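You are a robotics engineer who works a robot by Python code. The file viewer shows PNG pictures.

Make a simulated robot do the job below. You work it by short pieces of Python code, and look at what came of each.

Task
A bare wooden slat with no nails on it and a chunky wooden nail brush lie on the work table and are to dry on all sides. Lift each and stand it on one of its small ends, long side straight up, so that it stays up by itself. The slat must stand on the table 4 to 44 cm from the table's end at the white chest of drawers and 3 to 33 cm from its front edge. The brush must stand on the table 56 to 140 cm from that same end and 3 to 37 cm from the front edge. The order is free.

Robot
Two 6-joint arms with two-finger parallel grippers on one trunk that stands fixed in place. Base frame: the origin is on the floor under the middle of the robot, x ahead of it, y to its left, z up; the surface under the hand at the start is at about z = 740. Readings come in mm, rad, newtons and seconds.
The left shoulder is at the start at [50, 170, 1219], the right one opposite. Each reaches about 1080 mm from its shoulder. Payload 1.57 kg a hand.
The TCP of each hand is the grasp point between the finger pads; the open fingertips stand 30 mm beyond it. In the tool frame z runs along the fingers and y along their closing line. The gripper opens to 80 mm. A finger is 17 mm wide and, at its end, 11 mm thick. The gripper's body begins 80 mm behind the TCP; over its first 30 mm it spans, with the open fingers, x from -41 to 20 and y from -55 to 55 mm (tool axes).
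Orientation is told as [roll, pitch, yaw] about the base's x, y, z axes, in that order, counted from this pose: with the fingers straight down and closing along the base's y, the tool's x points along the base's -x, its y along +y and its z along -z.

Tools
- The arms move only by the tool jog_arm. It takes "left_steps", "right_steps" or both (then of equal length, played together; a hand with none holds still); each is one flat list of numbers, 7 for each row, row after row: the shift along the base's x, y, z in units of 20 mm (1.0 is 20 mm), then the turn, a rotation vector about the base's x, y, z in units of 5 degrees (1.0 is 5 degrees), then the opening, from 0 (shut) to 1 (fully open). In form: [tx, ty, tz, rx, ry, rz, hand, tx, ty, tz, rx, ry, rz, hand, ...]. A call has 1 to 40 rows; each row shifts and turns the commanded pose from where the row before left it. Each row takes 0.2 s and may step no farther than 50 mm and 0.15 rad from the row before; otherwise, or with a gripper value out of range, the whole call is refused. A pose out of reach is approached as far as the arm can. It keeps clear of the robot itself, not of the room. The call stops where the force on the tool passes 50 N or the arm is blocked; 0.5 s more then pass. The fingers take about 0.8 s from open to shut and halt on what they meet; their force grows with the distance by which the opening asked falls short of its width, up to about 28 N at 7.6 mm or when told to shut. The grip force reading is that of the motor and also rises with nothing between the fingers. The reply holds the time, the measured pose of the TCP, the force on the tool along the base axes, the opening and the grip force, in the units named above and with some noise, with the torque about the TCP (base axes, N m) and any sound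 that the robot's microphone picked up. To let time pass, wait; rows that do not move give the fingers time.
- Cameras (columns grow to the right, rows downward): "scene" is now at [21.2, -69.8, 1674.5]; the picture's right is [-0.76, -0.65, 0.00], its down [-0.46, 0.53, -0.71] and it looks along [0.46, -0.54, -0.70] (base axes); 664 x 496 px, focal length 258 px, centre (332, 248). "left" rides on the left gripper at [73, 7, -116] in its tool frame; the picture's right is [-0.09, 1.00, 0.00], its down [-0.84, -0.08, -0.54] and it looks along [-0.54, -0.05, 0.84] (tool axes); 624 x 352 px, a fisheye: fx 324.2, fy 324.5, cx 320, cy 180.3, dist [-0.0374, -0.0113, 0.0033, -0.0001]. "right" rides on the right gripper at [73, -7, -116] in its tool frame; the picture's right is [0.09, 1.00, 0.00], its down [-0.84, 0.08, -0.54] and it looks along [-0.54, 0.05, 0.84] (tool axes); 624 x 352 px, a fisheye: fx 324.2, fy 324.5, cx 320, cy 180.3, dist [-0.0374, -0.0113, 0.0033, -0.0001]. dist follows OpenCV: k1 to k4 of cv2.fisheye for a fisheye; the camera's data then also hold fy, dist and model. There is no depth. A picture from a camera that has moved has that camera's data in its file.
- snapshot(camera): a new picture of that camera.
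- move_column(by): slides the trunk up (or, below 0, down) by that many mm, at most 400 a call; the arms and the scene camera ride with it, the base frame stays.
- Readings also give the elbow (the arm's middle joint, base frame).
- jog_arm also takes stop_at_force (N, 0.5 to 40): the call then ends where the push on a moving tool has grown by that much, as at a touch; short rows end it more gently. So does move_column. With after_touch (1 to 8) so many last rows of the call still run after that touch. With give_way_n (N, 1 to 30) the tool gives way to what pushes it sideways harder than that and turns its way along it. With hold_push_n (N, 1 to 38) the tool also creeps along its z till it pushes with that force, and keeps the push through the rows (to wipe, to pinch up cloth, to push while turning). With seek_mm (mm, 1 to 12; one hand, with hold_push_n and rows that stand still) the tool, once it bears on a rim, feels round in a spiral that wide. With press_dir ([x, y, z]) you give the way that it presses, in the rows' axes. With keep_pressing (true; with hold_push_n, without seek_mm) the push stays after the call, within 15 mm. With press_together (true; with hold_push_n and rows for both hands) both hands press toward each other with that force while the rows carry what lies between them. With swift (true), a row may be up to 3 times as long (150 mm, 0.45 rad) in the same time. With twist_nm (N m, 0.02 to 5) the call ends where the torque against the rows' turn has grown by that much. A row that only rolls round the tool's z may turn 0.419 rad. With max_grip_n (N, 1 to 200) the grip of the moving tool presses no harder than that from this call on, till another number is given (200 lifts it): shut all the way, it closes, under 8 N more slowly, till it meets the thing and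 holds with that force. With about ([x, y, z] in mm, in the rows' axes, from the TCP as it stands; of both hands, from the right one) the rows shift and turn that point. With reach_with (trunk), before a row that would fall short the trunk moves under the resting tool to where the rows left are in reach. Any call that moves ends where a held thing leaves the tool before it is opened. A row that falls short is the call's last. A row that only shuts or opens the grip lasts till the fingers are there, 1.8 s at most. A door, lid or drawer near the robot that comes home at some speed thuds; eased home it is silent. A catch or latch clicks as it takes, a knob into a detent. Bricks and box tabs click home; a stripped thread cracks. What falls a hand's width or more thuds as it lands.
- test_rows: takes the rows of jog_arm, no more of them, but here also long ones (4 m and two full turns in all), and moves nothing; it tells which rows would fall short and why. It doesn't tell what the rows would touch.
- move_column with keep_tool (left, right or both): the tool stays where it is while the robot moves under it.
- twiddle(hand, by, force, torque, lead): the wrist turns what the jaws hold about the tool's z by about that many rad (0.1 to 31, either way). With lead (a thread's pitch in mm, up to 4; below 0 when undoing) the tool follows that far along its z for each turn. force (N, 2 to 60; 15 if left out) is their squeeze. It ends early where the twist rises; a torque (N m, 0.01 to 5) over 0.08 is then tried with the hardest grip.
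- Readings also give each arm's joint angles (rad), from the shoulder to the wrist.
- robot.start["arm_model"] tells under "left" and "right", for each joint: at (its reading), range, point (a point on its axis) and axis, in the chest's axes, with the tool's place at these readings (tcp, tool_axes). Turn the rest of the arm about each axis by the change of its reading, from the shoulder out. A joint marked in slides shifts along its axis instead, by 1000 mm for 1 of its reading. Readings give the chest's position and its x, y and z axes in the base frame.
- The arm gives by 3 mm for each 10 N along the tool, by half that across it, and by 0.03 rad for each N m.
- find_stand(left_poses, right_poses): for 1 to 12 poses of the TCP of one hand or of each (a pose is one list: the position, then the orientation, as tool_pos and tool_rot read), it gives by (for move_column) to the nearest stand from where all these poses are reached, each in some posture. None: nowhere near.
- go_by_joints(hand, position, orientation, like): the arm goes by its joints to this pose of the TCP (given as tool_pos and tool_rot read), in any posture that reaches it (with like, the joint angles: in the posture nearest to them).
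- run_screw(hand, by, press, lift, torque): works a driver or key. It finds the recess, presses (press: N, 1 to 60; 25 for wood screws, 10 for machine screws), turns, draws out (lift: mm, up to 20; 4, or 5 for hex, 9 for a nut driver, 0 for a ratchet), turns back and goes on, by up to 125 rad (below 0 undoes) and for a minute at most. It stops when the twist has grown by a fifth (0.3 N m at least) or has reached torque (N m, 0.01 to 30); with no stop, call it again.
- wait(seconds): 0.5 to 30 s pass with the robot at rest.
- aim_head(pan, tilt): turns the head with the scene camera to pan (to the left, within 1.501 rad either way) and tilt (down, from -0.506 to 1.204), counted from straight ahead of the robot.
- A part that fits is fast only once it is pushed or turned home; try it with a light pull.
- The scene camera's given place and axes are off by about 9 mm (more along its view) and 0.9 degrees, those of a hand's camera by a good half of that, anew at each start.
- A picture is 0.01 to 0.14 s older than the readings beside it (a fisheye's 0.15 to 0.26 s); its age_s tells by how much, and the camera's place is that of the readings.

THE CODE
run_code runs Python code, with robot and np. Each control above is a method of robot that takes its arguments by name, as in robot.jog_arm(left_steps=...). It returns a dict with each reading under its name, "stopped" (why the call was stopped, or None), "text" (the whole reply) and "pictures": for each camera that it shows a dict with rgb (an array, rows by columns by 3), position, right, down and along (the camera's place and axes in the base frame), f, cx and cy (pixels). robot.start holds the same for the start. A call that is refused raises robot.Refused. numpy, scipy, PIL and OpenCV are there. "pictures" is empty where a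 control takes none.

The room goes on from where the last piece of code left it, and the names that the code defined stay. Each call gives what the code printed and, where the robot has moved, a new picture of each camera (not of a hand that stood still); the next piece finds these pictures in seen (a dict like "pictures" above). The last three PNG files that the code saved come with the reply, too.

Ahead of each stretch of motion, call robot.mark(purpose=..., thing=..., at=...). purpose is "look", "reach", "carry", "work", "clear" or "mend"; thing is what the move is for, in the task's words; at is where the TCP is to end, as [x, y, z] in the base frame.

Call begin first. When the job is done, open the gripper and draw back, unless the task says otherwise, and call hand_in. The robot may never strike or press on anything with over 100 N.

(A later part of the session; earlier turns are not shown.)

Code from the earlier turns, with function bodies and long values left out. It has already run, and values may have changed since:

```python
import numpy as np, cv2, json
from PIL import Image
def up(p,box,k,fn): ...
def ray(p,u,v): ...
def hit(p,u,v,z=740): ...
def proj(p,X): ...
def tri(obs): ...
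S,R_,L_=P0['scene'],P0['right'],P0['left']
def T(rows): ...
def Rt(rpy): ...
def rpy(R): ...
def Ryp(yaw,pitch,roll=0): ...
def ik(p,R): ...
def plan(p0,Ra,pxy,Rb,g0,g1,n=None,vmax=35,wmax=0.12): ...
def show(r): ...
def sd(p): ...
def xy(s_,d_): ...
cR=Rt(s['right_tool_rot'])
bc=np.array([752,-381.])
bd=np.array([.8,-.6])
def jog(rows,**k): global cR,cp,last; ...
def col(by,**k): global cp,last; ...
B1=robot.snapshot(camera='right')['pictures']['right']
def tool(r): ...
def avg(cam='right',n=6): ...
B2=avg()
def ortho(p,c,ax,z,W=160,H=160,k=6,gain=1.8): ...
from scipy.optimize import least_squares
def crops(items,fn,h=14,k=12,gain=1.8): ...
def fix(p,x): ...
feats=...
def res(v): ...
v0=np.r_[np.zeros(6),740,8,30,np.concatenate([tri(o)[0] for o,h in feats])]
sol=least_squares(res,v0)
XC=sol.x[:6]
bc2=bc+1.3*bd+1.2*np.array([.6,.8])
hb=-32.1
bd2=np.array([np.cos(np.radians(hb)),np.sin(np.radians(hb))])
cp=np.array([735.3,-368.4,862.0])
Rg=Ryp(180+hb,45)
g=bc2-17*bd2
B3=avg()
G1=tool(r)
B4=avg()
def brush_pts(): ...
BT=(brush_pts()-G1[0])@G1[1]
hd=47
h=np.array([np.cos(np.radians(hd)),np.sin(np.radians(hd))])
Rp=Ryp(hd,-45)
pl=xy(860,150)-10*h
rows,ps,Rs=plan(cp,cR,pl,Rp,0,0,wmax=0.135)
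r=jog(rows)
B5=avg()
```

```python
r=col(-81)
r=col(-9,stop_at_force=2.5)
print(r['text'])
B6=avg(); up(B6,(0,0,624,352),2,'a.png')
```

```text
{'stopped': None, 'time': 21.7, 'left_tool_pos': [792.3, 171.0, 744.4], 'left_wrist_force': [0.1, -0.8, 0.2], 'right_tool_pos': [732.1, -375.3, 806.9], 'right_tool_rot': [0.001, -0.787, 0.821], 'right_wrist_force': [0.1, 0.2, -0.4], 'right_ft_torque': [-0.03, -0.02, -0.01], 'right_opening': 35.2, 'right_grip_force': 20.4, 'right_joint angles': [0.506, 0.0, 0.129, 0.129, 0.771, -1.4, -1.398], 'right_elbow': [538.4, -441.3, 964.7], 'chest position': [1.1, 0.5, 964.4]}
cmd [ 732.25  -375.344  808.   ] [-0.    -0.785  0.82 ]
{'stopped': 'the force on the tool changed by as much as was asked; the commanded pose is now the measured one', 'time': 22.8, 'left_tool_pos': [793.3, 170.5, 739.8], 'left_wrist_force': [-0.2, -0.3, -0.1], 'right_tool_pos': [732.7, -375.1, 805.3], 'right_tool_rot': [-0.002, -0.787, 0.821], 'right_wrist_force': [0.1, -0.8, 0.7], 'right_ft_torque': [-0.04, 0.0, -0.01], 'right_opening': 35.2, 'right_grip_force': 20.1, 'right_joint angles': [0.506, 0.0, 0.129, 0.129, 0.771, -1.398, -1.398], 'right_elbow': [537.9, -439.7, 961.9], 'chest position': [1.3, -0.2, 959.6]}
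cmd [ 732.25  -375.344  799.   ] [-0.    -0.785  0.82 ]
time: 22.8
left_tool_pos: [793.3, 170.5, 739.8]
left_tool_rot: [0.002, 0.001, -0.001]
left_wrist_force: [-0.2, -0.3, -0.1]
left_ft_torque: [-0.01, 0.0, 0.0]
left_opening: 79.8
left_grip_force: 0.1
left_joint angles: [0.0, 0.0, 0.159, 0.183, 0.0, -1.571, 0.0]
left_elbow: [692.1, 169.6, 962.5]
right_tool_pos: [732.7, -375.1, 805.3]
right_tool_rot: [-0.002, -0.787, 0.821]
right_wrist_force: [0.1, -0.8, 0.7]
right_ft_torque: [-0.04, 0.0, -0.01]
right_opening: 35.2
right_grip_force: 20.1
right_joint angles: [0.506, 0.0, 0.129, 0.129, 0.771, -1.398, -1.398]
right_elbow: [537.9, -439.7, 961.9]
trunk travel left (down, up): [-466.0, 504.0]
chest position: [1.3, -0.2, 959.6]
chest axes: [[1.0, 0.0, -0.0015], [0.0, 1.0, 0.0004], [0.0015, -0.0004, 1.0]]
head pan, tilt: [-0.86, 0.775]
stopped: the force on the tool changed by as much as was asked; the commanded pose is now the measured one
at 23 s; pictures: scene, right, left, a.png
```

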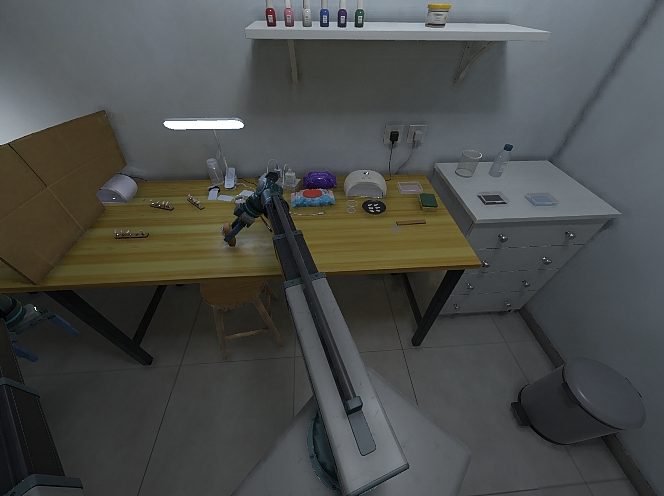

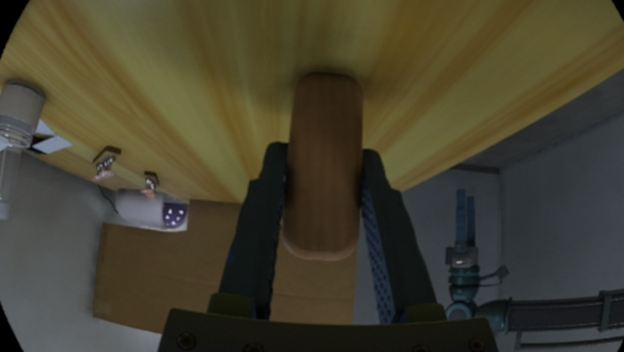

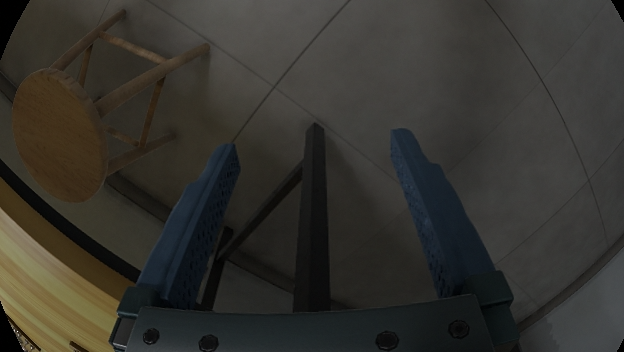

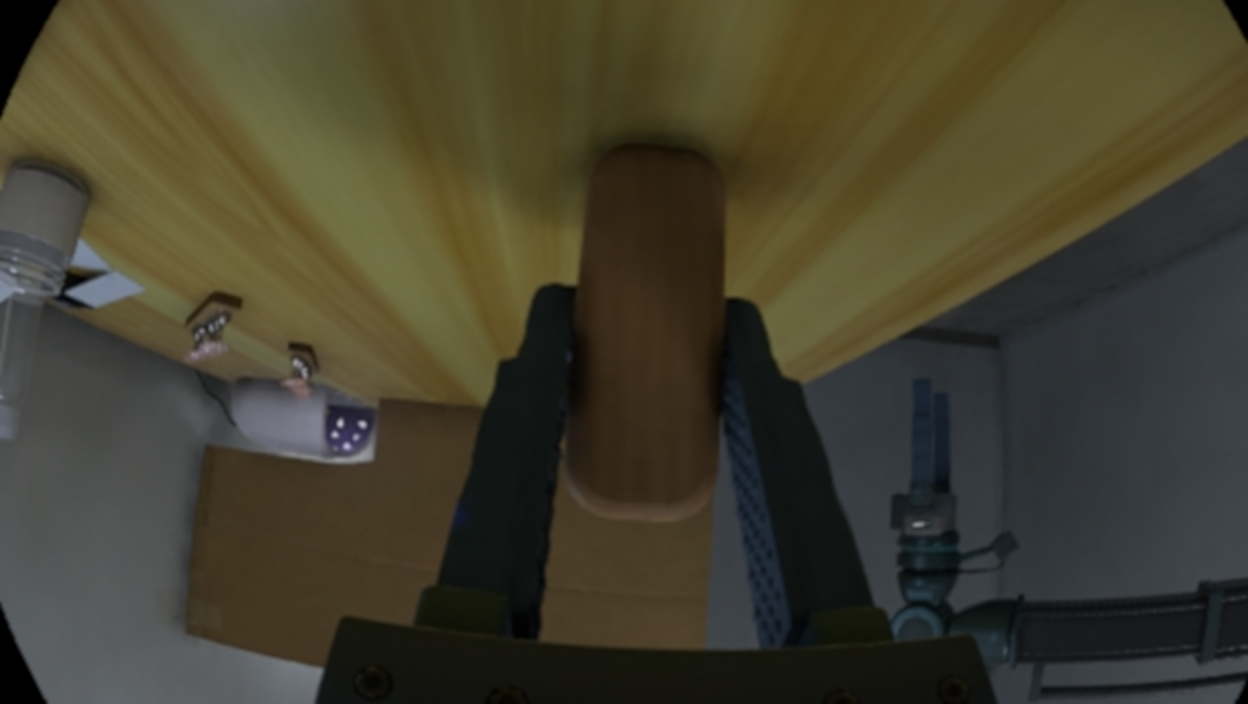

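```python
r=robot.wait(seconds=0.8); show(r); print(r['text'])
print(B6['position'],B5['position'],B4['position'])
Image.fromarray(np.hstack([cv2.resize(np.clip(p['rgb'][40:300,240:410]*1.8,0,255).astype(np.uint8),None,fx=4,fy=4,interpolation=cv2.INTER_CUBIC) for p in(B5,B6)])).save('a.png')
```

```text
{'stopped': None, 'time': 23.6, 'left_tool_pos': [793.3, 170.4, 739.8], 'left_wrist_force': [0.4, -0.2, 0.3], 'right_tool_pos': [732.6, -375.1, 805.3], 'right_tool_rot': [-0.002, -0.787, 0.821], 'right_wrist_force': [0.0, 0.5, 0.5], 'right_mean force': [0.62, -0.53, 0.8], 'right_ft_torque': [0.01, -0.02, 0.05], 'right_opening': 35.2, 'right_grip_force': 20.4, 'right_joint angles': [0.506, 0.0, 0.129, 0.129, 0.771, -1.398, -1.398], 'right_elbow': [537.9, -439.7, 961.9], 'chest position': [1.4, -0.2, 959.7]}
time: 23.6
left_tool_pos: [793.3, 170.4, 739.8]
left_tool_rot: [0.002, 0.001, -0.001]
left_wrist_force: [0.4, -0.2, 0.3]
left_mean force: [0.29, -0.19, 0.26]
left_ft_torque: [0.0, 0.0, 0.02]
left_opening: 79.8
left_grip_force: 0.1
left_joint angles: [0.0, 0.0, 0.159, 0.183, 0.0, -1.571, 0.0]
left_elbow: [689.3, 169.5, 958.3]
right_tool_pos: [732.6, -375.1, 805.3]
right_tool_rot: [-0.002, -0.787, 0.821]
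right_wrist_force: [0.0, 0.5, 0.5]
right_mean force: [0.62, -0.53, 0.8]
right_ft_torque: [0.01, -0.02, 0.05]
right_opening: 35.2
right_grip_force: 20.4
right_joint angles: [0.506, 0.0, 0.129, 0.129, 0.771, -1.398, -1.398]
right_elbow: [537.9, -439.7, 961.9]
trunk travel left (down, up): [-466.0, 504.0]
chest position: [1.4, -0.2, 959.7]
chest axes: [[1.0, 0.0, -0.0016], [0.0, 1.0, 0.0005], [0.0016, -0.0005, 1.0]]
head pan, tilt: [-0.86, 0.775]
[ 644.6 -478.8  834.4] [ 645.4 -478.5  920.6] [ 715.8 -350.8  909.1]
at 24 s; pictures: scene, a.png
```

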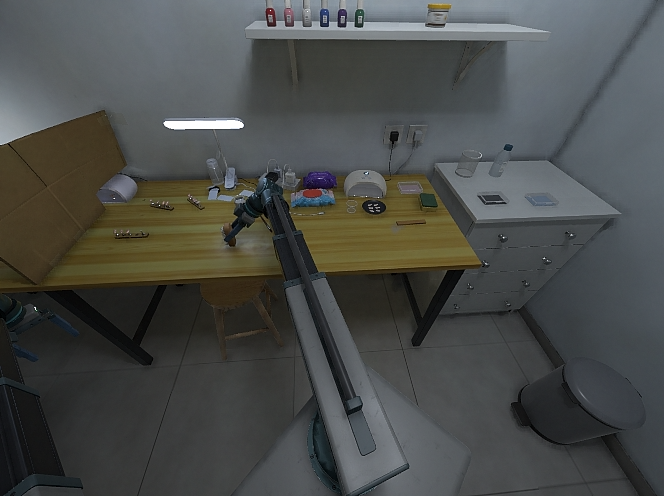

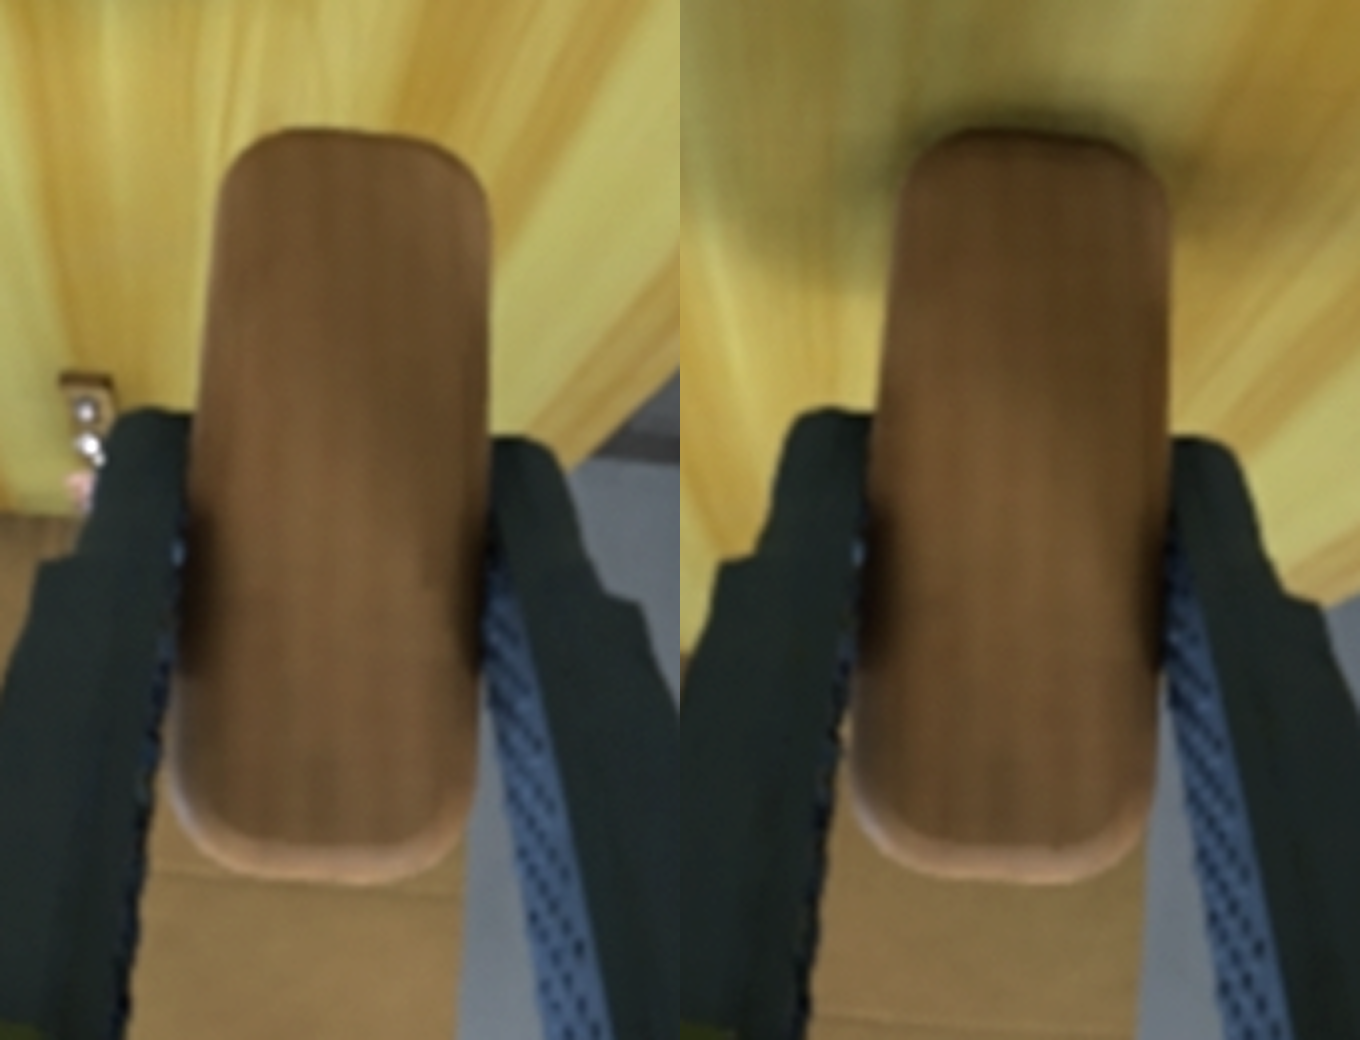

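```python
cp=np.array([732.4,-375.1,803.8]); 
robot.mark(purpose='clear',thing='wooden nail brush',at=[float(cp[0]-70*h[0]),float(cp[1]-70*h[1]),804.])
r=jog([[0,0,0,0,0,0,g_] for g_ in(0.49,0.55,0.65,0.75,0.75)])
B7=avg()
Image.fromarray(np.hstack([cv2.resize(np.clip(p['rgb'][40:300,240:410]*1.8,0,255).astype(np.uint8),None,fx=4,fy=4,interpolation=cv2.INTER_CUBIC) for p in(B6,B7)])).save('a.png')
Rf=fix(R_,XC)
e1,e2=hit(Rf,39.5,26.5,746),hit(Rf,76.5,67.5,746); print(e1,e2,np.linalg.norm(e2-e1),np.degrees(np.arctan2(*(e2-e1)[1::-1])))
sc=((e1+e2)/2)[:2]; sa=(e1-e2)[:2]/np.linalg.norm(e1-e2)
Image.fromarray(np.hstack([ortho(p,sc,sa,746,100,180,5) for p in(Rf,fix(B1,XC))])).save('b.png')
```

```text
{'stopped': None, 'time': 25.3, 'left_tool_pos': [793.3, 170.4, 739.8], 'left_wrist_force': [-0.3, 0.3, 0.4], 'right_tool_pos': [733.0, -375.6, 805.3], 'right_tool_rot': [0.005, -0.785, 0.816], 'right_wrist_force': [-0.3, -0.2, 0.6], 'right_mean force': [0.26, 0.02, 0.15], 'right_ft_torque': [-0.02, -0.01, -0.03], 'right_opening': 60.1, 'right_grip_force': 0.1, 'right_joint angles': [0.506, 0.0, 0.129, 0.129, 0.771, -1.401, -1.396], 'right_elbow': [536.0, -439.4, 963.5], 'chest position': [1.4, -0.2, 959.7]}
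cmd [ 732.4 -375.1  803.8] [-0.    -0.785  0.82 ]
[ 266.837 -958.856  746.   ] [ 345.385 -873.785  746.   ] 115.78821169057689 47.282928187195246
at 25 s; pictures: scene, right, a.png, b.png
```

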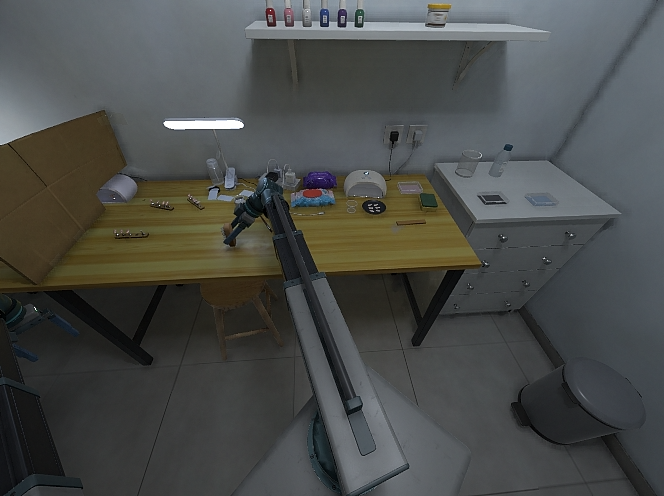

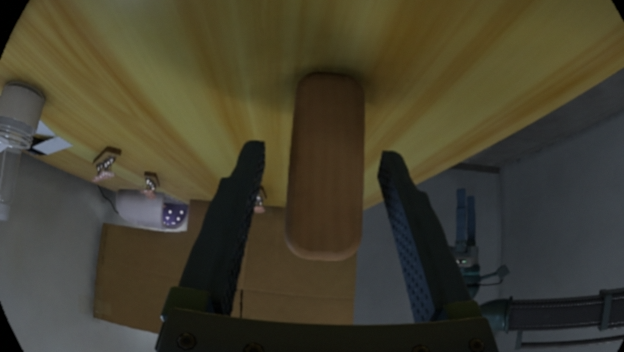

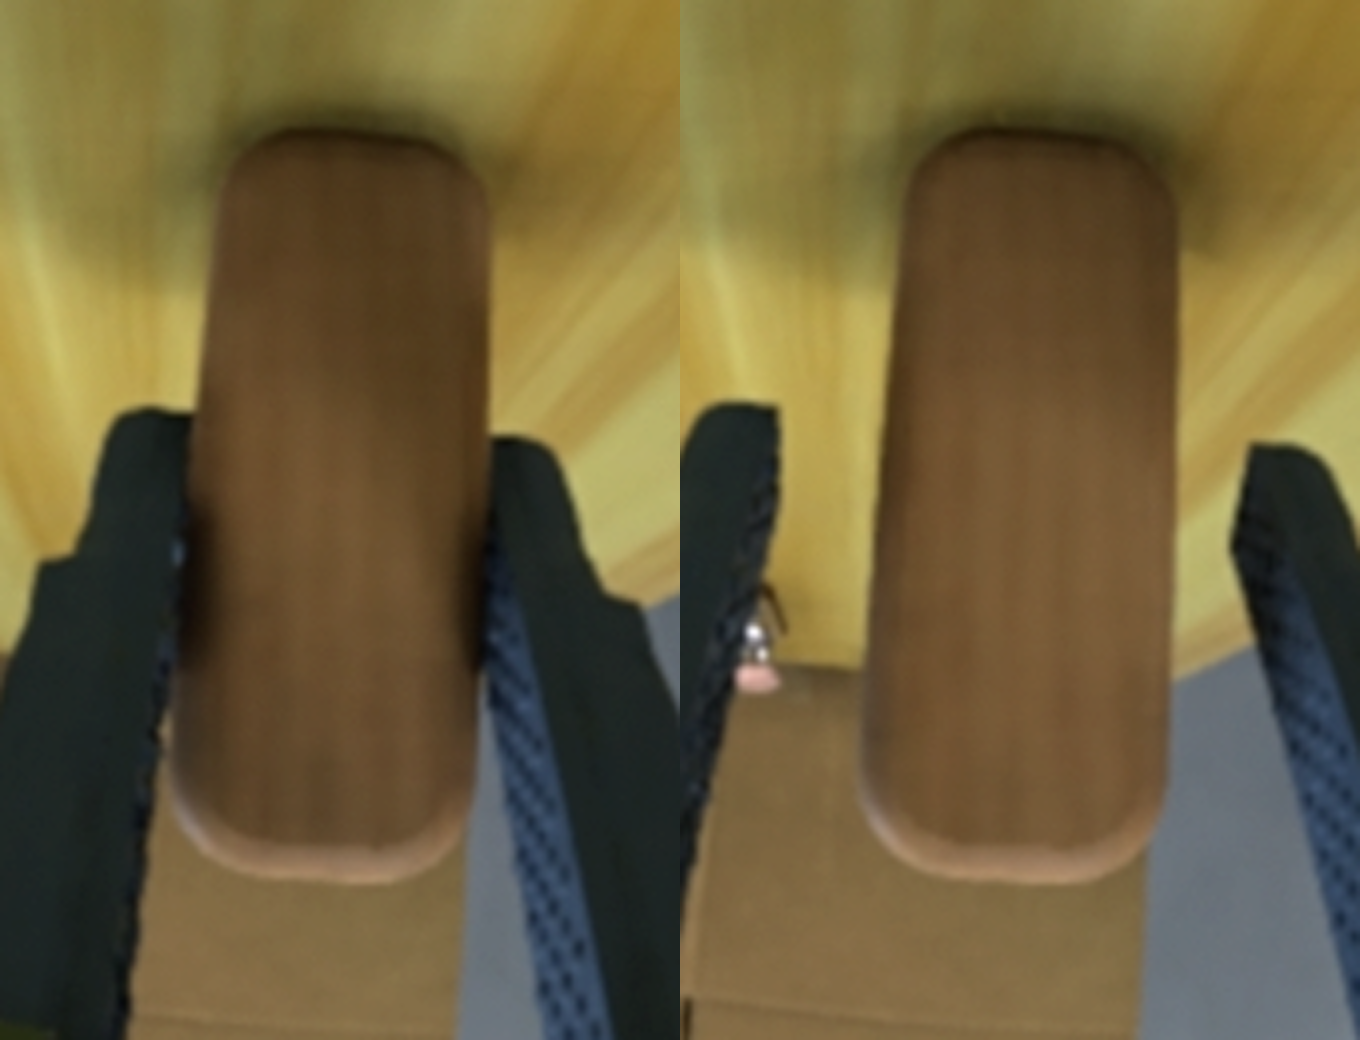

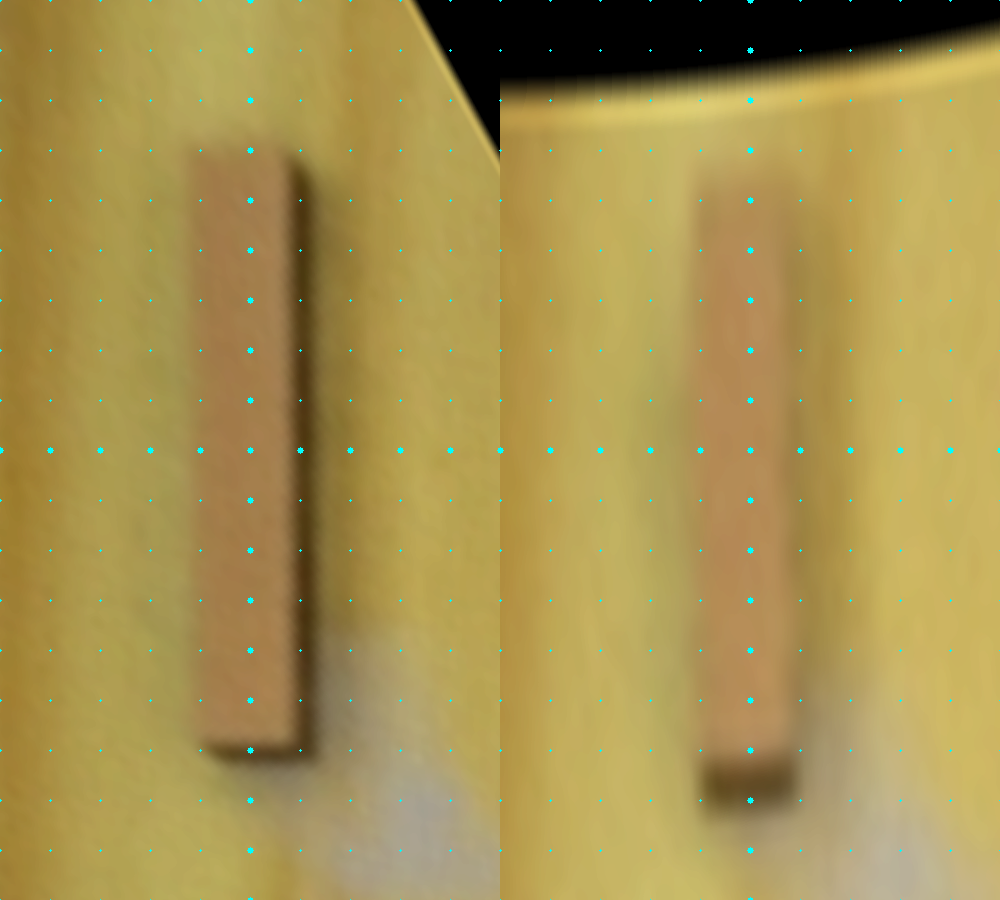

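```python
robot.mark(purpose='clear',thing='wooden nail brush',at=[float(cp[0]),float(cp[1]),894.])
r=col(90)
B8=avg()
cp=np.array(r['right_tool_pos'])*0.5+cp*0.5
hs=47.7; sa=-np.array([np.cos(np.radians(hs)),np.sin(np.radians(hs))]); sc2=sc-1.3*np.array([sa[1],-sa[0]])
g=sc2-35*sa; Rg=Ryp(hs,45)
rows,ps,Rs=plan(cp,cR,g,Rg,0.75,0.55,vmax=44,wmax=0.13)
for p,R in list(zip(ps,Rs))[::2]+[(ps[-1],Rs[-1])]: print(p,sd(p),ik(p,R))
t=T(rows)
if 'every row' in t['text']:
    robot.mark(purpose='reach',thing='bare wooden slat',at=[float(g[0]),float(g[1]),768.])
    r=jog(rows)
    A1=avg()
    Image.fromarray(np.hstack([ortho(p,sc2,sa,746,100,180,5) for p in(Rf,fix(A1,XC))])).save('b.png')
up(B8,(0,0,624,352),2,'a.png')
```

```text
{'stopped': None, 'time': 26.9, 'left_tool_pos': [792.4, 169.4, 828.0], 'left_wrist_force': [-0.5, 1.0, -0.1], 'right_tool_pos': [732.4, -375.0, 893.7], 'right_tool_rot': [0.004, -0.787, 0.817], 'right_wrist_force': [0.1, -0.5, 0.0], 'right_ft_torque': [-0.02, 0.02, 0.05], 'right_opening': 60.1, 'right_grip_force': 0.1, 'right_joint angles': [0.506, 0.0, 0.129, 0.129, 0.773, -1.401, -1.396], 'right_elbow': [537.4, -442.0, 1052.3], 'chest position': [1.7, -0.3, 1049.9]}
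cmd [ 732.4 -375.1  893.8] [-0.    -0.785  0.82 ]
[ 732.4  -375.05  893.75] [850.061 150.202] [  28.952  658.617   44.13   -80.117  -79.967 1049.313]
[ 716.058 -396.299  883.155] [823.485 153.671] [  30.3    657.54    40.25   -81.714  -80.376 1049.313]
[ 689.585 -430.53   868.288] [780.567 159.156] [  32.413  656.59    34.17   -83.999  -81.345 1049.313]
[ 653.238 -477.243  852.11 ] [721.844 166.485] [  35.195  656.703   26.1    -86.523  -83.154 1049.313]
[ 608.364 -534.615  838.315] [649.555 175.321] [  38.486  658.841   16.394  -88.663  -85.906 1049.313]
[ 557.632 -599.275  830.362] [567.973 185.168] [  42.067  663.679    5.593  -89.797  -89.386 1049.313]
[ 504.827 -666.558  830.362] [483.071 195.404] [  45.692  671.337   -5.579  -89.557  -93.061 1049.313]
[ 454.166 -731.284  838.315] [401.493 205.348] [  49.115  681.268  -16.33   -88.015  -96.303 1049.313]
[ 409.416 -788.771  852.11 ] [329.211 214.353] [  52.134  692.348  -25.975  -85.632  -98.673 1049.313]
[ 373.214 -835.617  868.288] [270.496 221.879] [  54.598  703.132  -34.009  -83.04  -100.081 1049.313]
[ 346.875 -869.972  883.155] [227.586 227.546] [  56.419  712.177  -40.083  -80.799 -100.722 1049.313]
[ 330.628 -891.308  893.75 ] [201.014 231.144] [  57.56   718.34   -43.972  -79.274 -100.919 1049.313]
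[ 330.628 -891.308  893.75 ] [201.014 231.144] [  57.56   718.34   -43.972  -79.274 -100.919 1049.313]
every row is in reach
{'stopped': None, 'time': 31.8, 'left_tool_pos': [793.8, 168.8, 830.7], 'left_wrist_force': [-0.8, 0.1, 0.4], 'right_tool_pos': [330.4, -892.3, 893.5], 'right_tool_rot': [0.005, 0.785, 0.834], 'right_wrist_force': [0.1, -0.4, 0.2], 'right_ft_torque': [-0.01, -0.01, 0.01], 'right_opening': 44.2, 'right_grip_force': 0.1, 'right_joint angles': [1.005, 0.0, 0.159, 0.159, -0.766, -1.384, -1.763], 'right_elbow': [380.8, -693.4, 1052.9], 'chest position': [2.4, -0.7, 1051.7]}
cmd [ 330.628 -891.308  893.75 ] [0.    0.785 0.833]
at 32 s; pictures: scene, right, left, b.png, a.png
```

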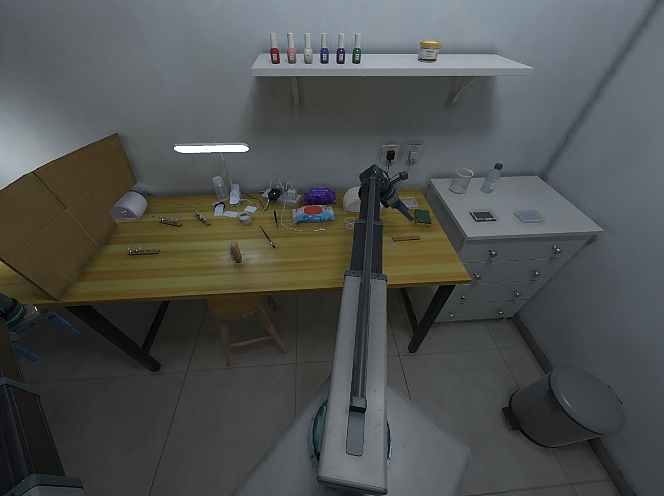

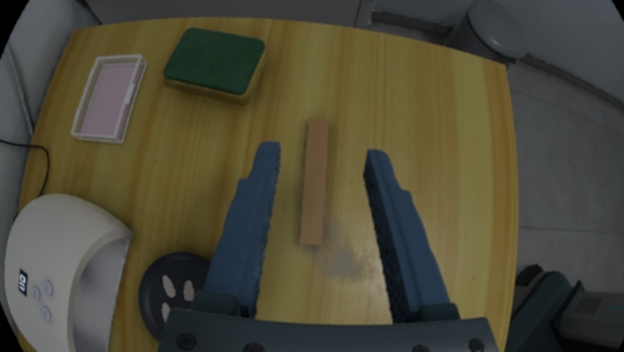

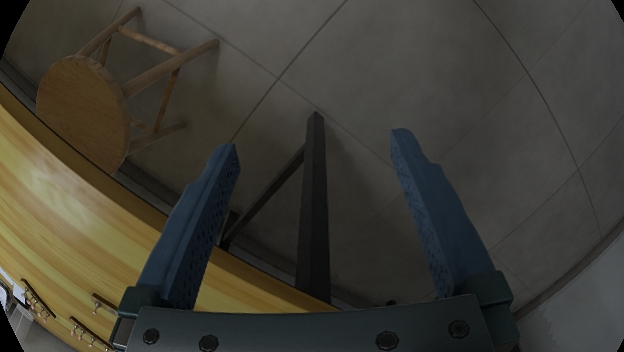

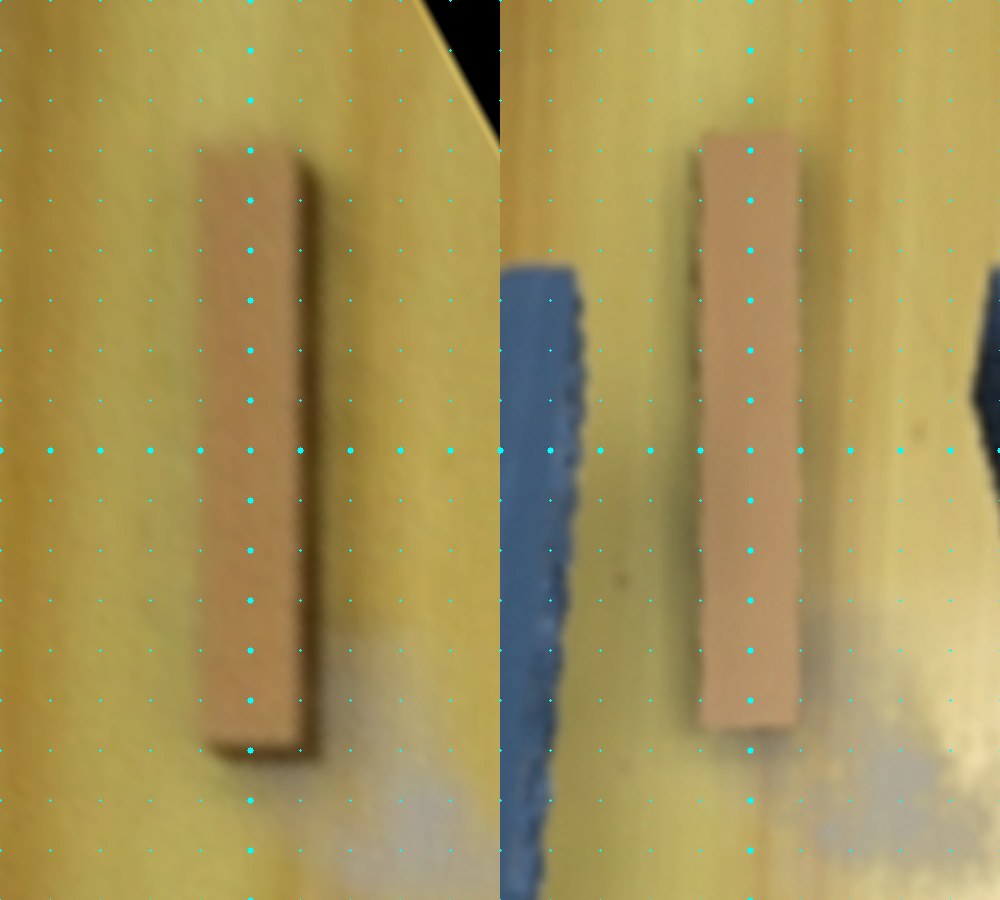

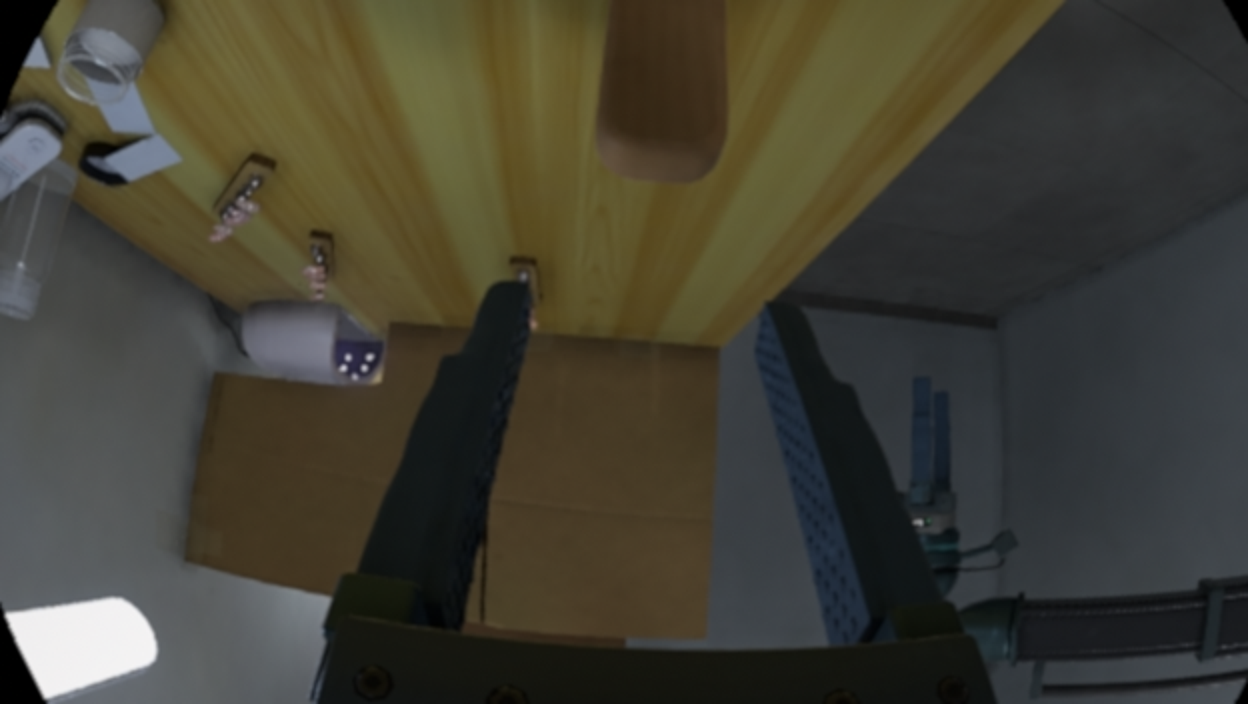

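```python
Af=fix(A1,XC)
c_fr=hit(Af,506,65); c_br=hit(Af,75,30); f2=hit(Af,513,300); print(c_fr,c_br,f2,sd(c_fr),sd(c_br),sd(f2))
r=col(-119)
A2=avg()
r=col(-10,stop_at_force=2.5)
A3=avg()
Image.fromarray(np.hstack([ortho(fix(p,XC),sc2,sa,746,80,180,5) for p in(A1,A2,A3)])).save('b.png')
up(A3,(200,20,440,260),5,'a.png')
```

```text
[   9.07  -885.675  740.   ] [  443.16  -1314.254   740.   ] [ 216.52  -679.177  740.   ] [-22.345  -0.181] [-18.448 609.727] [270.317   0.493]
{'stopped': None, 'time': 33.6, 'left_tool_pos': [793.4, 170.1, 711.0], 'left_wrist_force': [-0.1, -0.2, -0.1], 'right_tool_pos': [329.4, -892.1, 775.8], 'right_tool_rot': [0.005, 0.785, 0.834], 'right_wrist_force': [-0.4, -0.5, 0.6], 'right_ft_torque': [-0.01, -0.01, 0.0], 'right_opening': 44.2, 'right_grip_force': 0.1, 'right_joint angles': [1.005, 0.0, 0.159, 0.159, -0.768, -1.384, -1.763], 'right_elbow': [380.3, -693.0, 934.5], 'chest position': [0.5, -1.3, 932.5]}
cmd [ 330.628 -891.308  774.75 ] [0.    0.785 0.833]
{'stopped': 'the force on the tool changed by as much as was asked; the commanded pose is now the measured one', 'time': 35.0, 'left_tool_pos': [794.5, 170.8, 704.3], 'left_wrist_force': [-0.4, -0.1, 0.0], 'right_tool_pos': [329.0, -892.7, 766.5], 'right_tool_rot': [0.005, 0.785, 0.834], 'right_wrist_force': [0.1, 0.7, 0.0], 'right_ft_torque': [0.0, -0.02, -0.01], 'right_opening': 44.2, 'right_grip_force': 0.1, 'right_joint angles': [1.005, 0.0, 0.159, 0.159, -0.766, -1.384, -1.763], 'right_elbow': [384.0, -691.0, 924.0], 'chest position': [0.5, -1.6, 924.4]}
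cmd [ 330.628 -891.308  764.75 ] [0.    0.785 0.833]
at 35 s; pictures: scene, right, left, b.png, a.png
```

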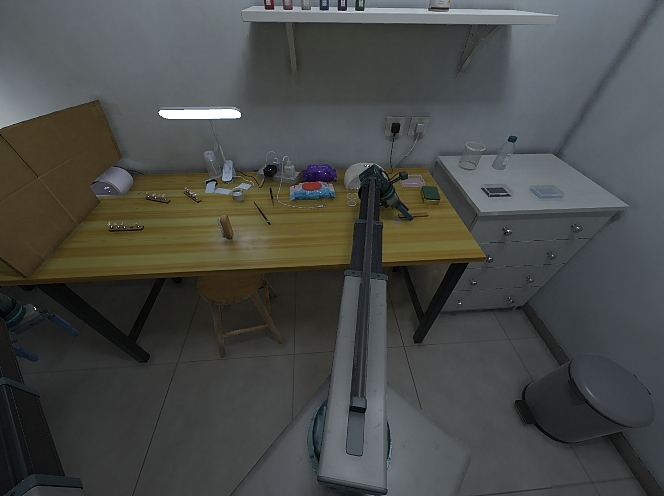

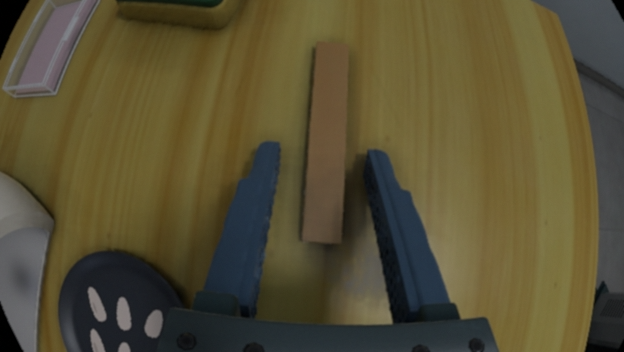

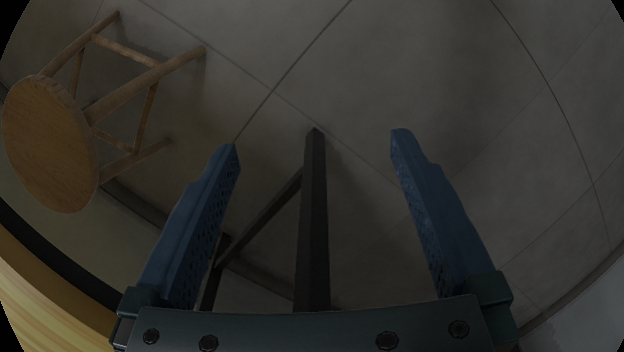

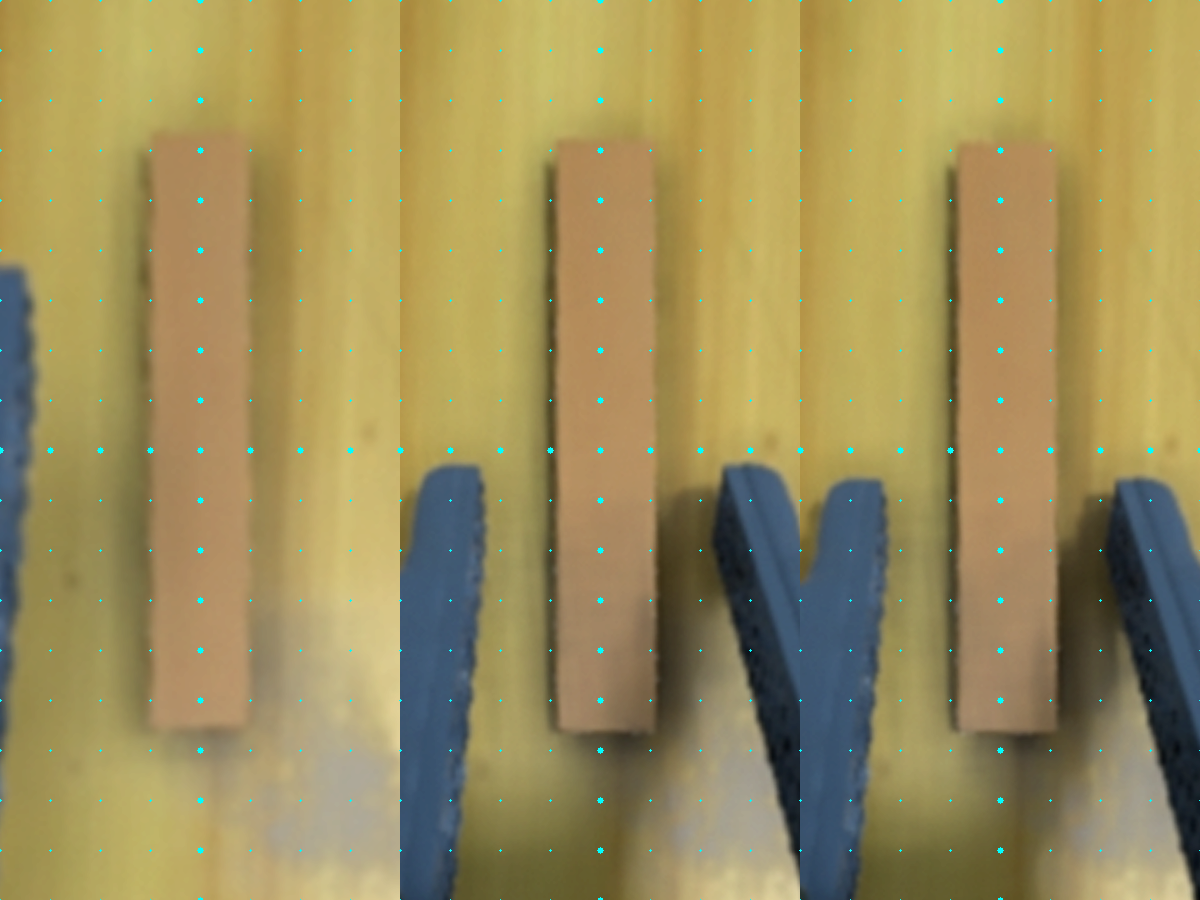

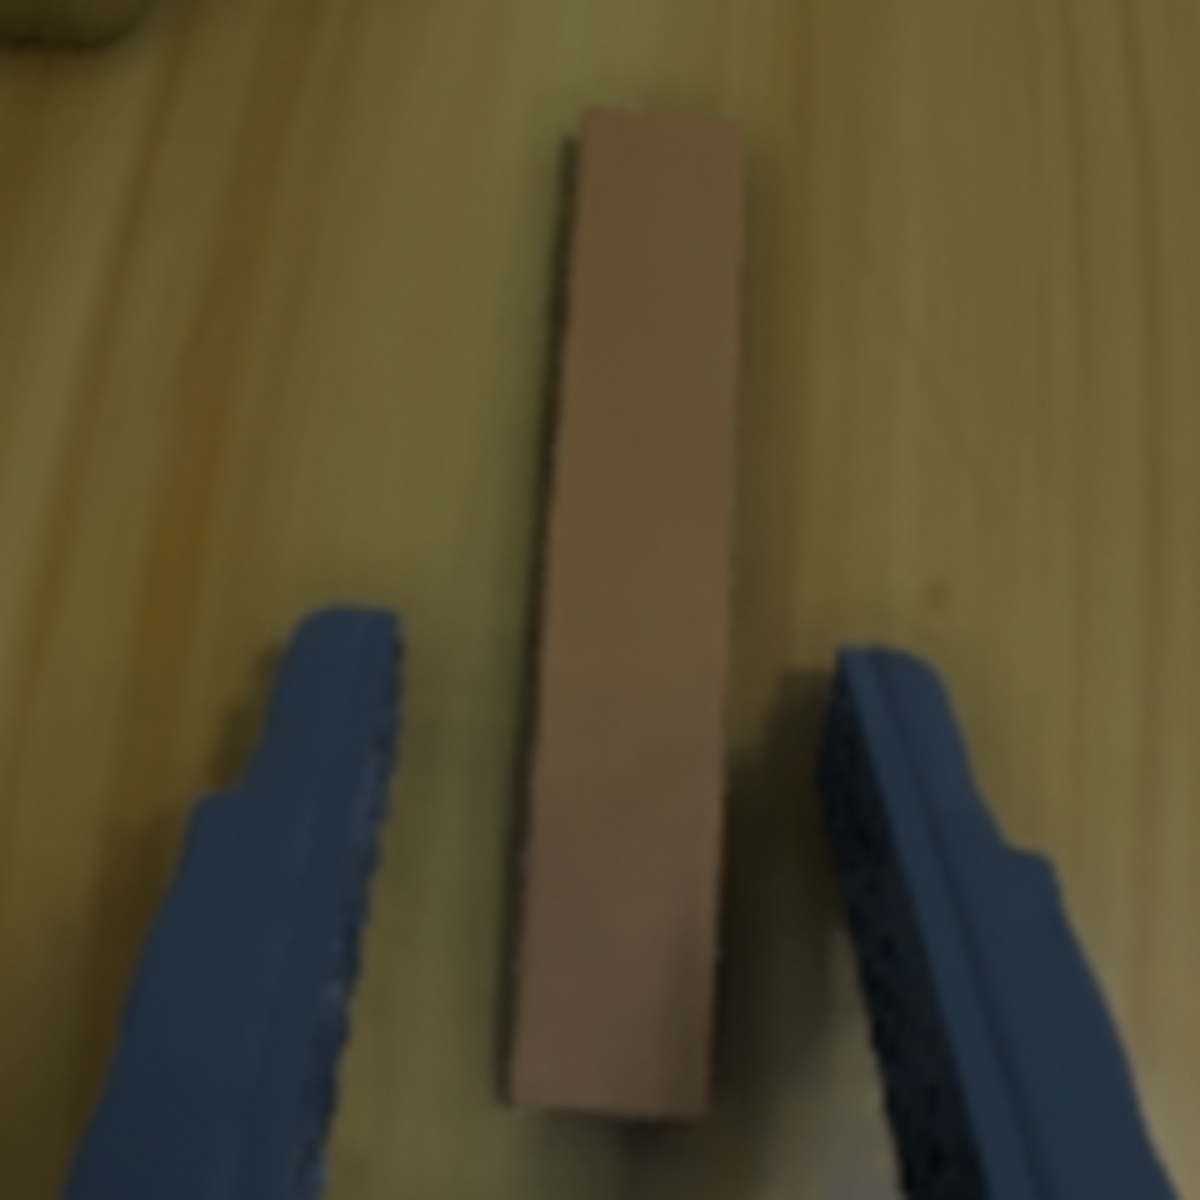

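```python
cp=np.array([329.2,-892.4,767.2]); cR=Rt(last['right_tool_rot'])
rt=np.array([sa[1],-sa[0]])
r=jog([[*(1.4*rt/20),0,0,0,0,0.36],[0,0,0,0,0,0,0]],max_grip_n=16)
G2=tool(r)
A4=avg(n=10)
def side(ps_,fn,box=(270,20,380,260),k=5):
    Image.fromarray(np.hstack([cv2.resize(np.clip(p['rgb'][box[1]:box[3],box[0]:box[2]]*1.8,0,255).astype(np.uint8),None,fx=k,fy=k,interpolation=cv2.INTER_CUBIC) for p in ps_])).save(fn)
side([A3,A4],'a.png')
Image.fromarray(np.hstack([ortho(fix(p,XC),sc2,sa,746,80,180,5) for p in(A3,A4)])).save('b.png')
```

```text
{'stopped': None, 'time': 36.8, 'left_tool_pos': [794.4, 170.8, 704.4], 'left_wrist_force': [-0.7, 0.4, 0.0], 'right_tool_pos': [329.1, -890.3, 767.1], 'right_tool_rot': [0.006, 0.786, 0.837], 'right_wrist_force': [-0.1, -0.5, -0.4], 'right_ft_torque': [-0.05, 0.04, 0.01], 'right_opening': 19.0, 'right_grip_force': 16.6, 'right_joint angles': [1.005, 0.0, 0.159, 0.159, -0.766, -1.386, -1.763], 'right_elbow': [381.8, -690.3, 925.2], 'chest position': [0.5, -1.6, 924.5]}
cmd [ 328.165 -891.458  767.2  ] [0.005 0.785 0.834]
at 37 s; pictures: scene, right, a.png, b.png
```

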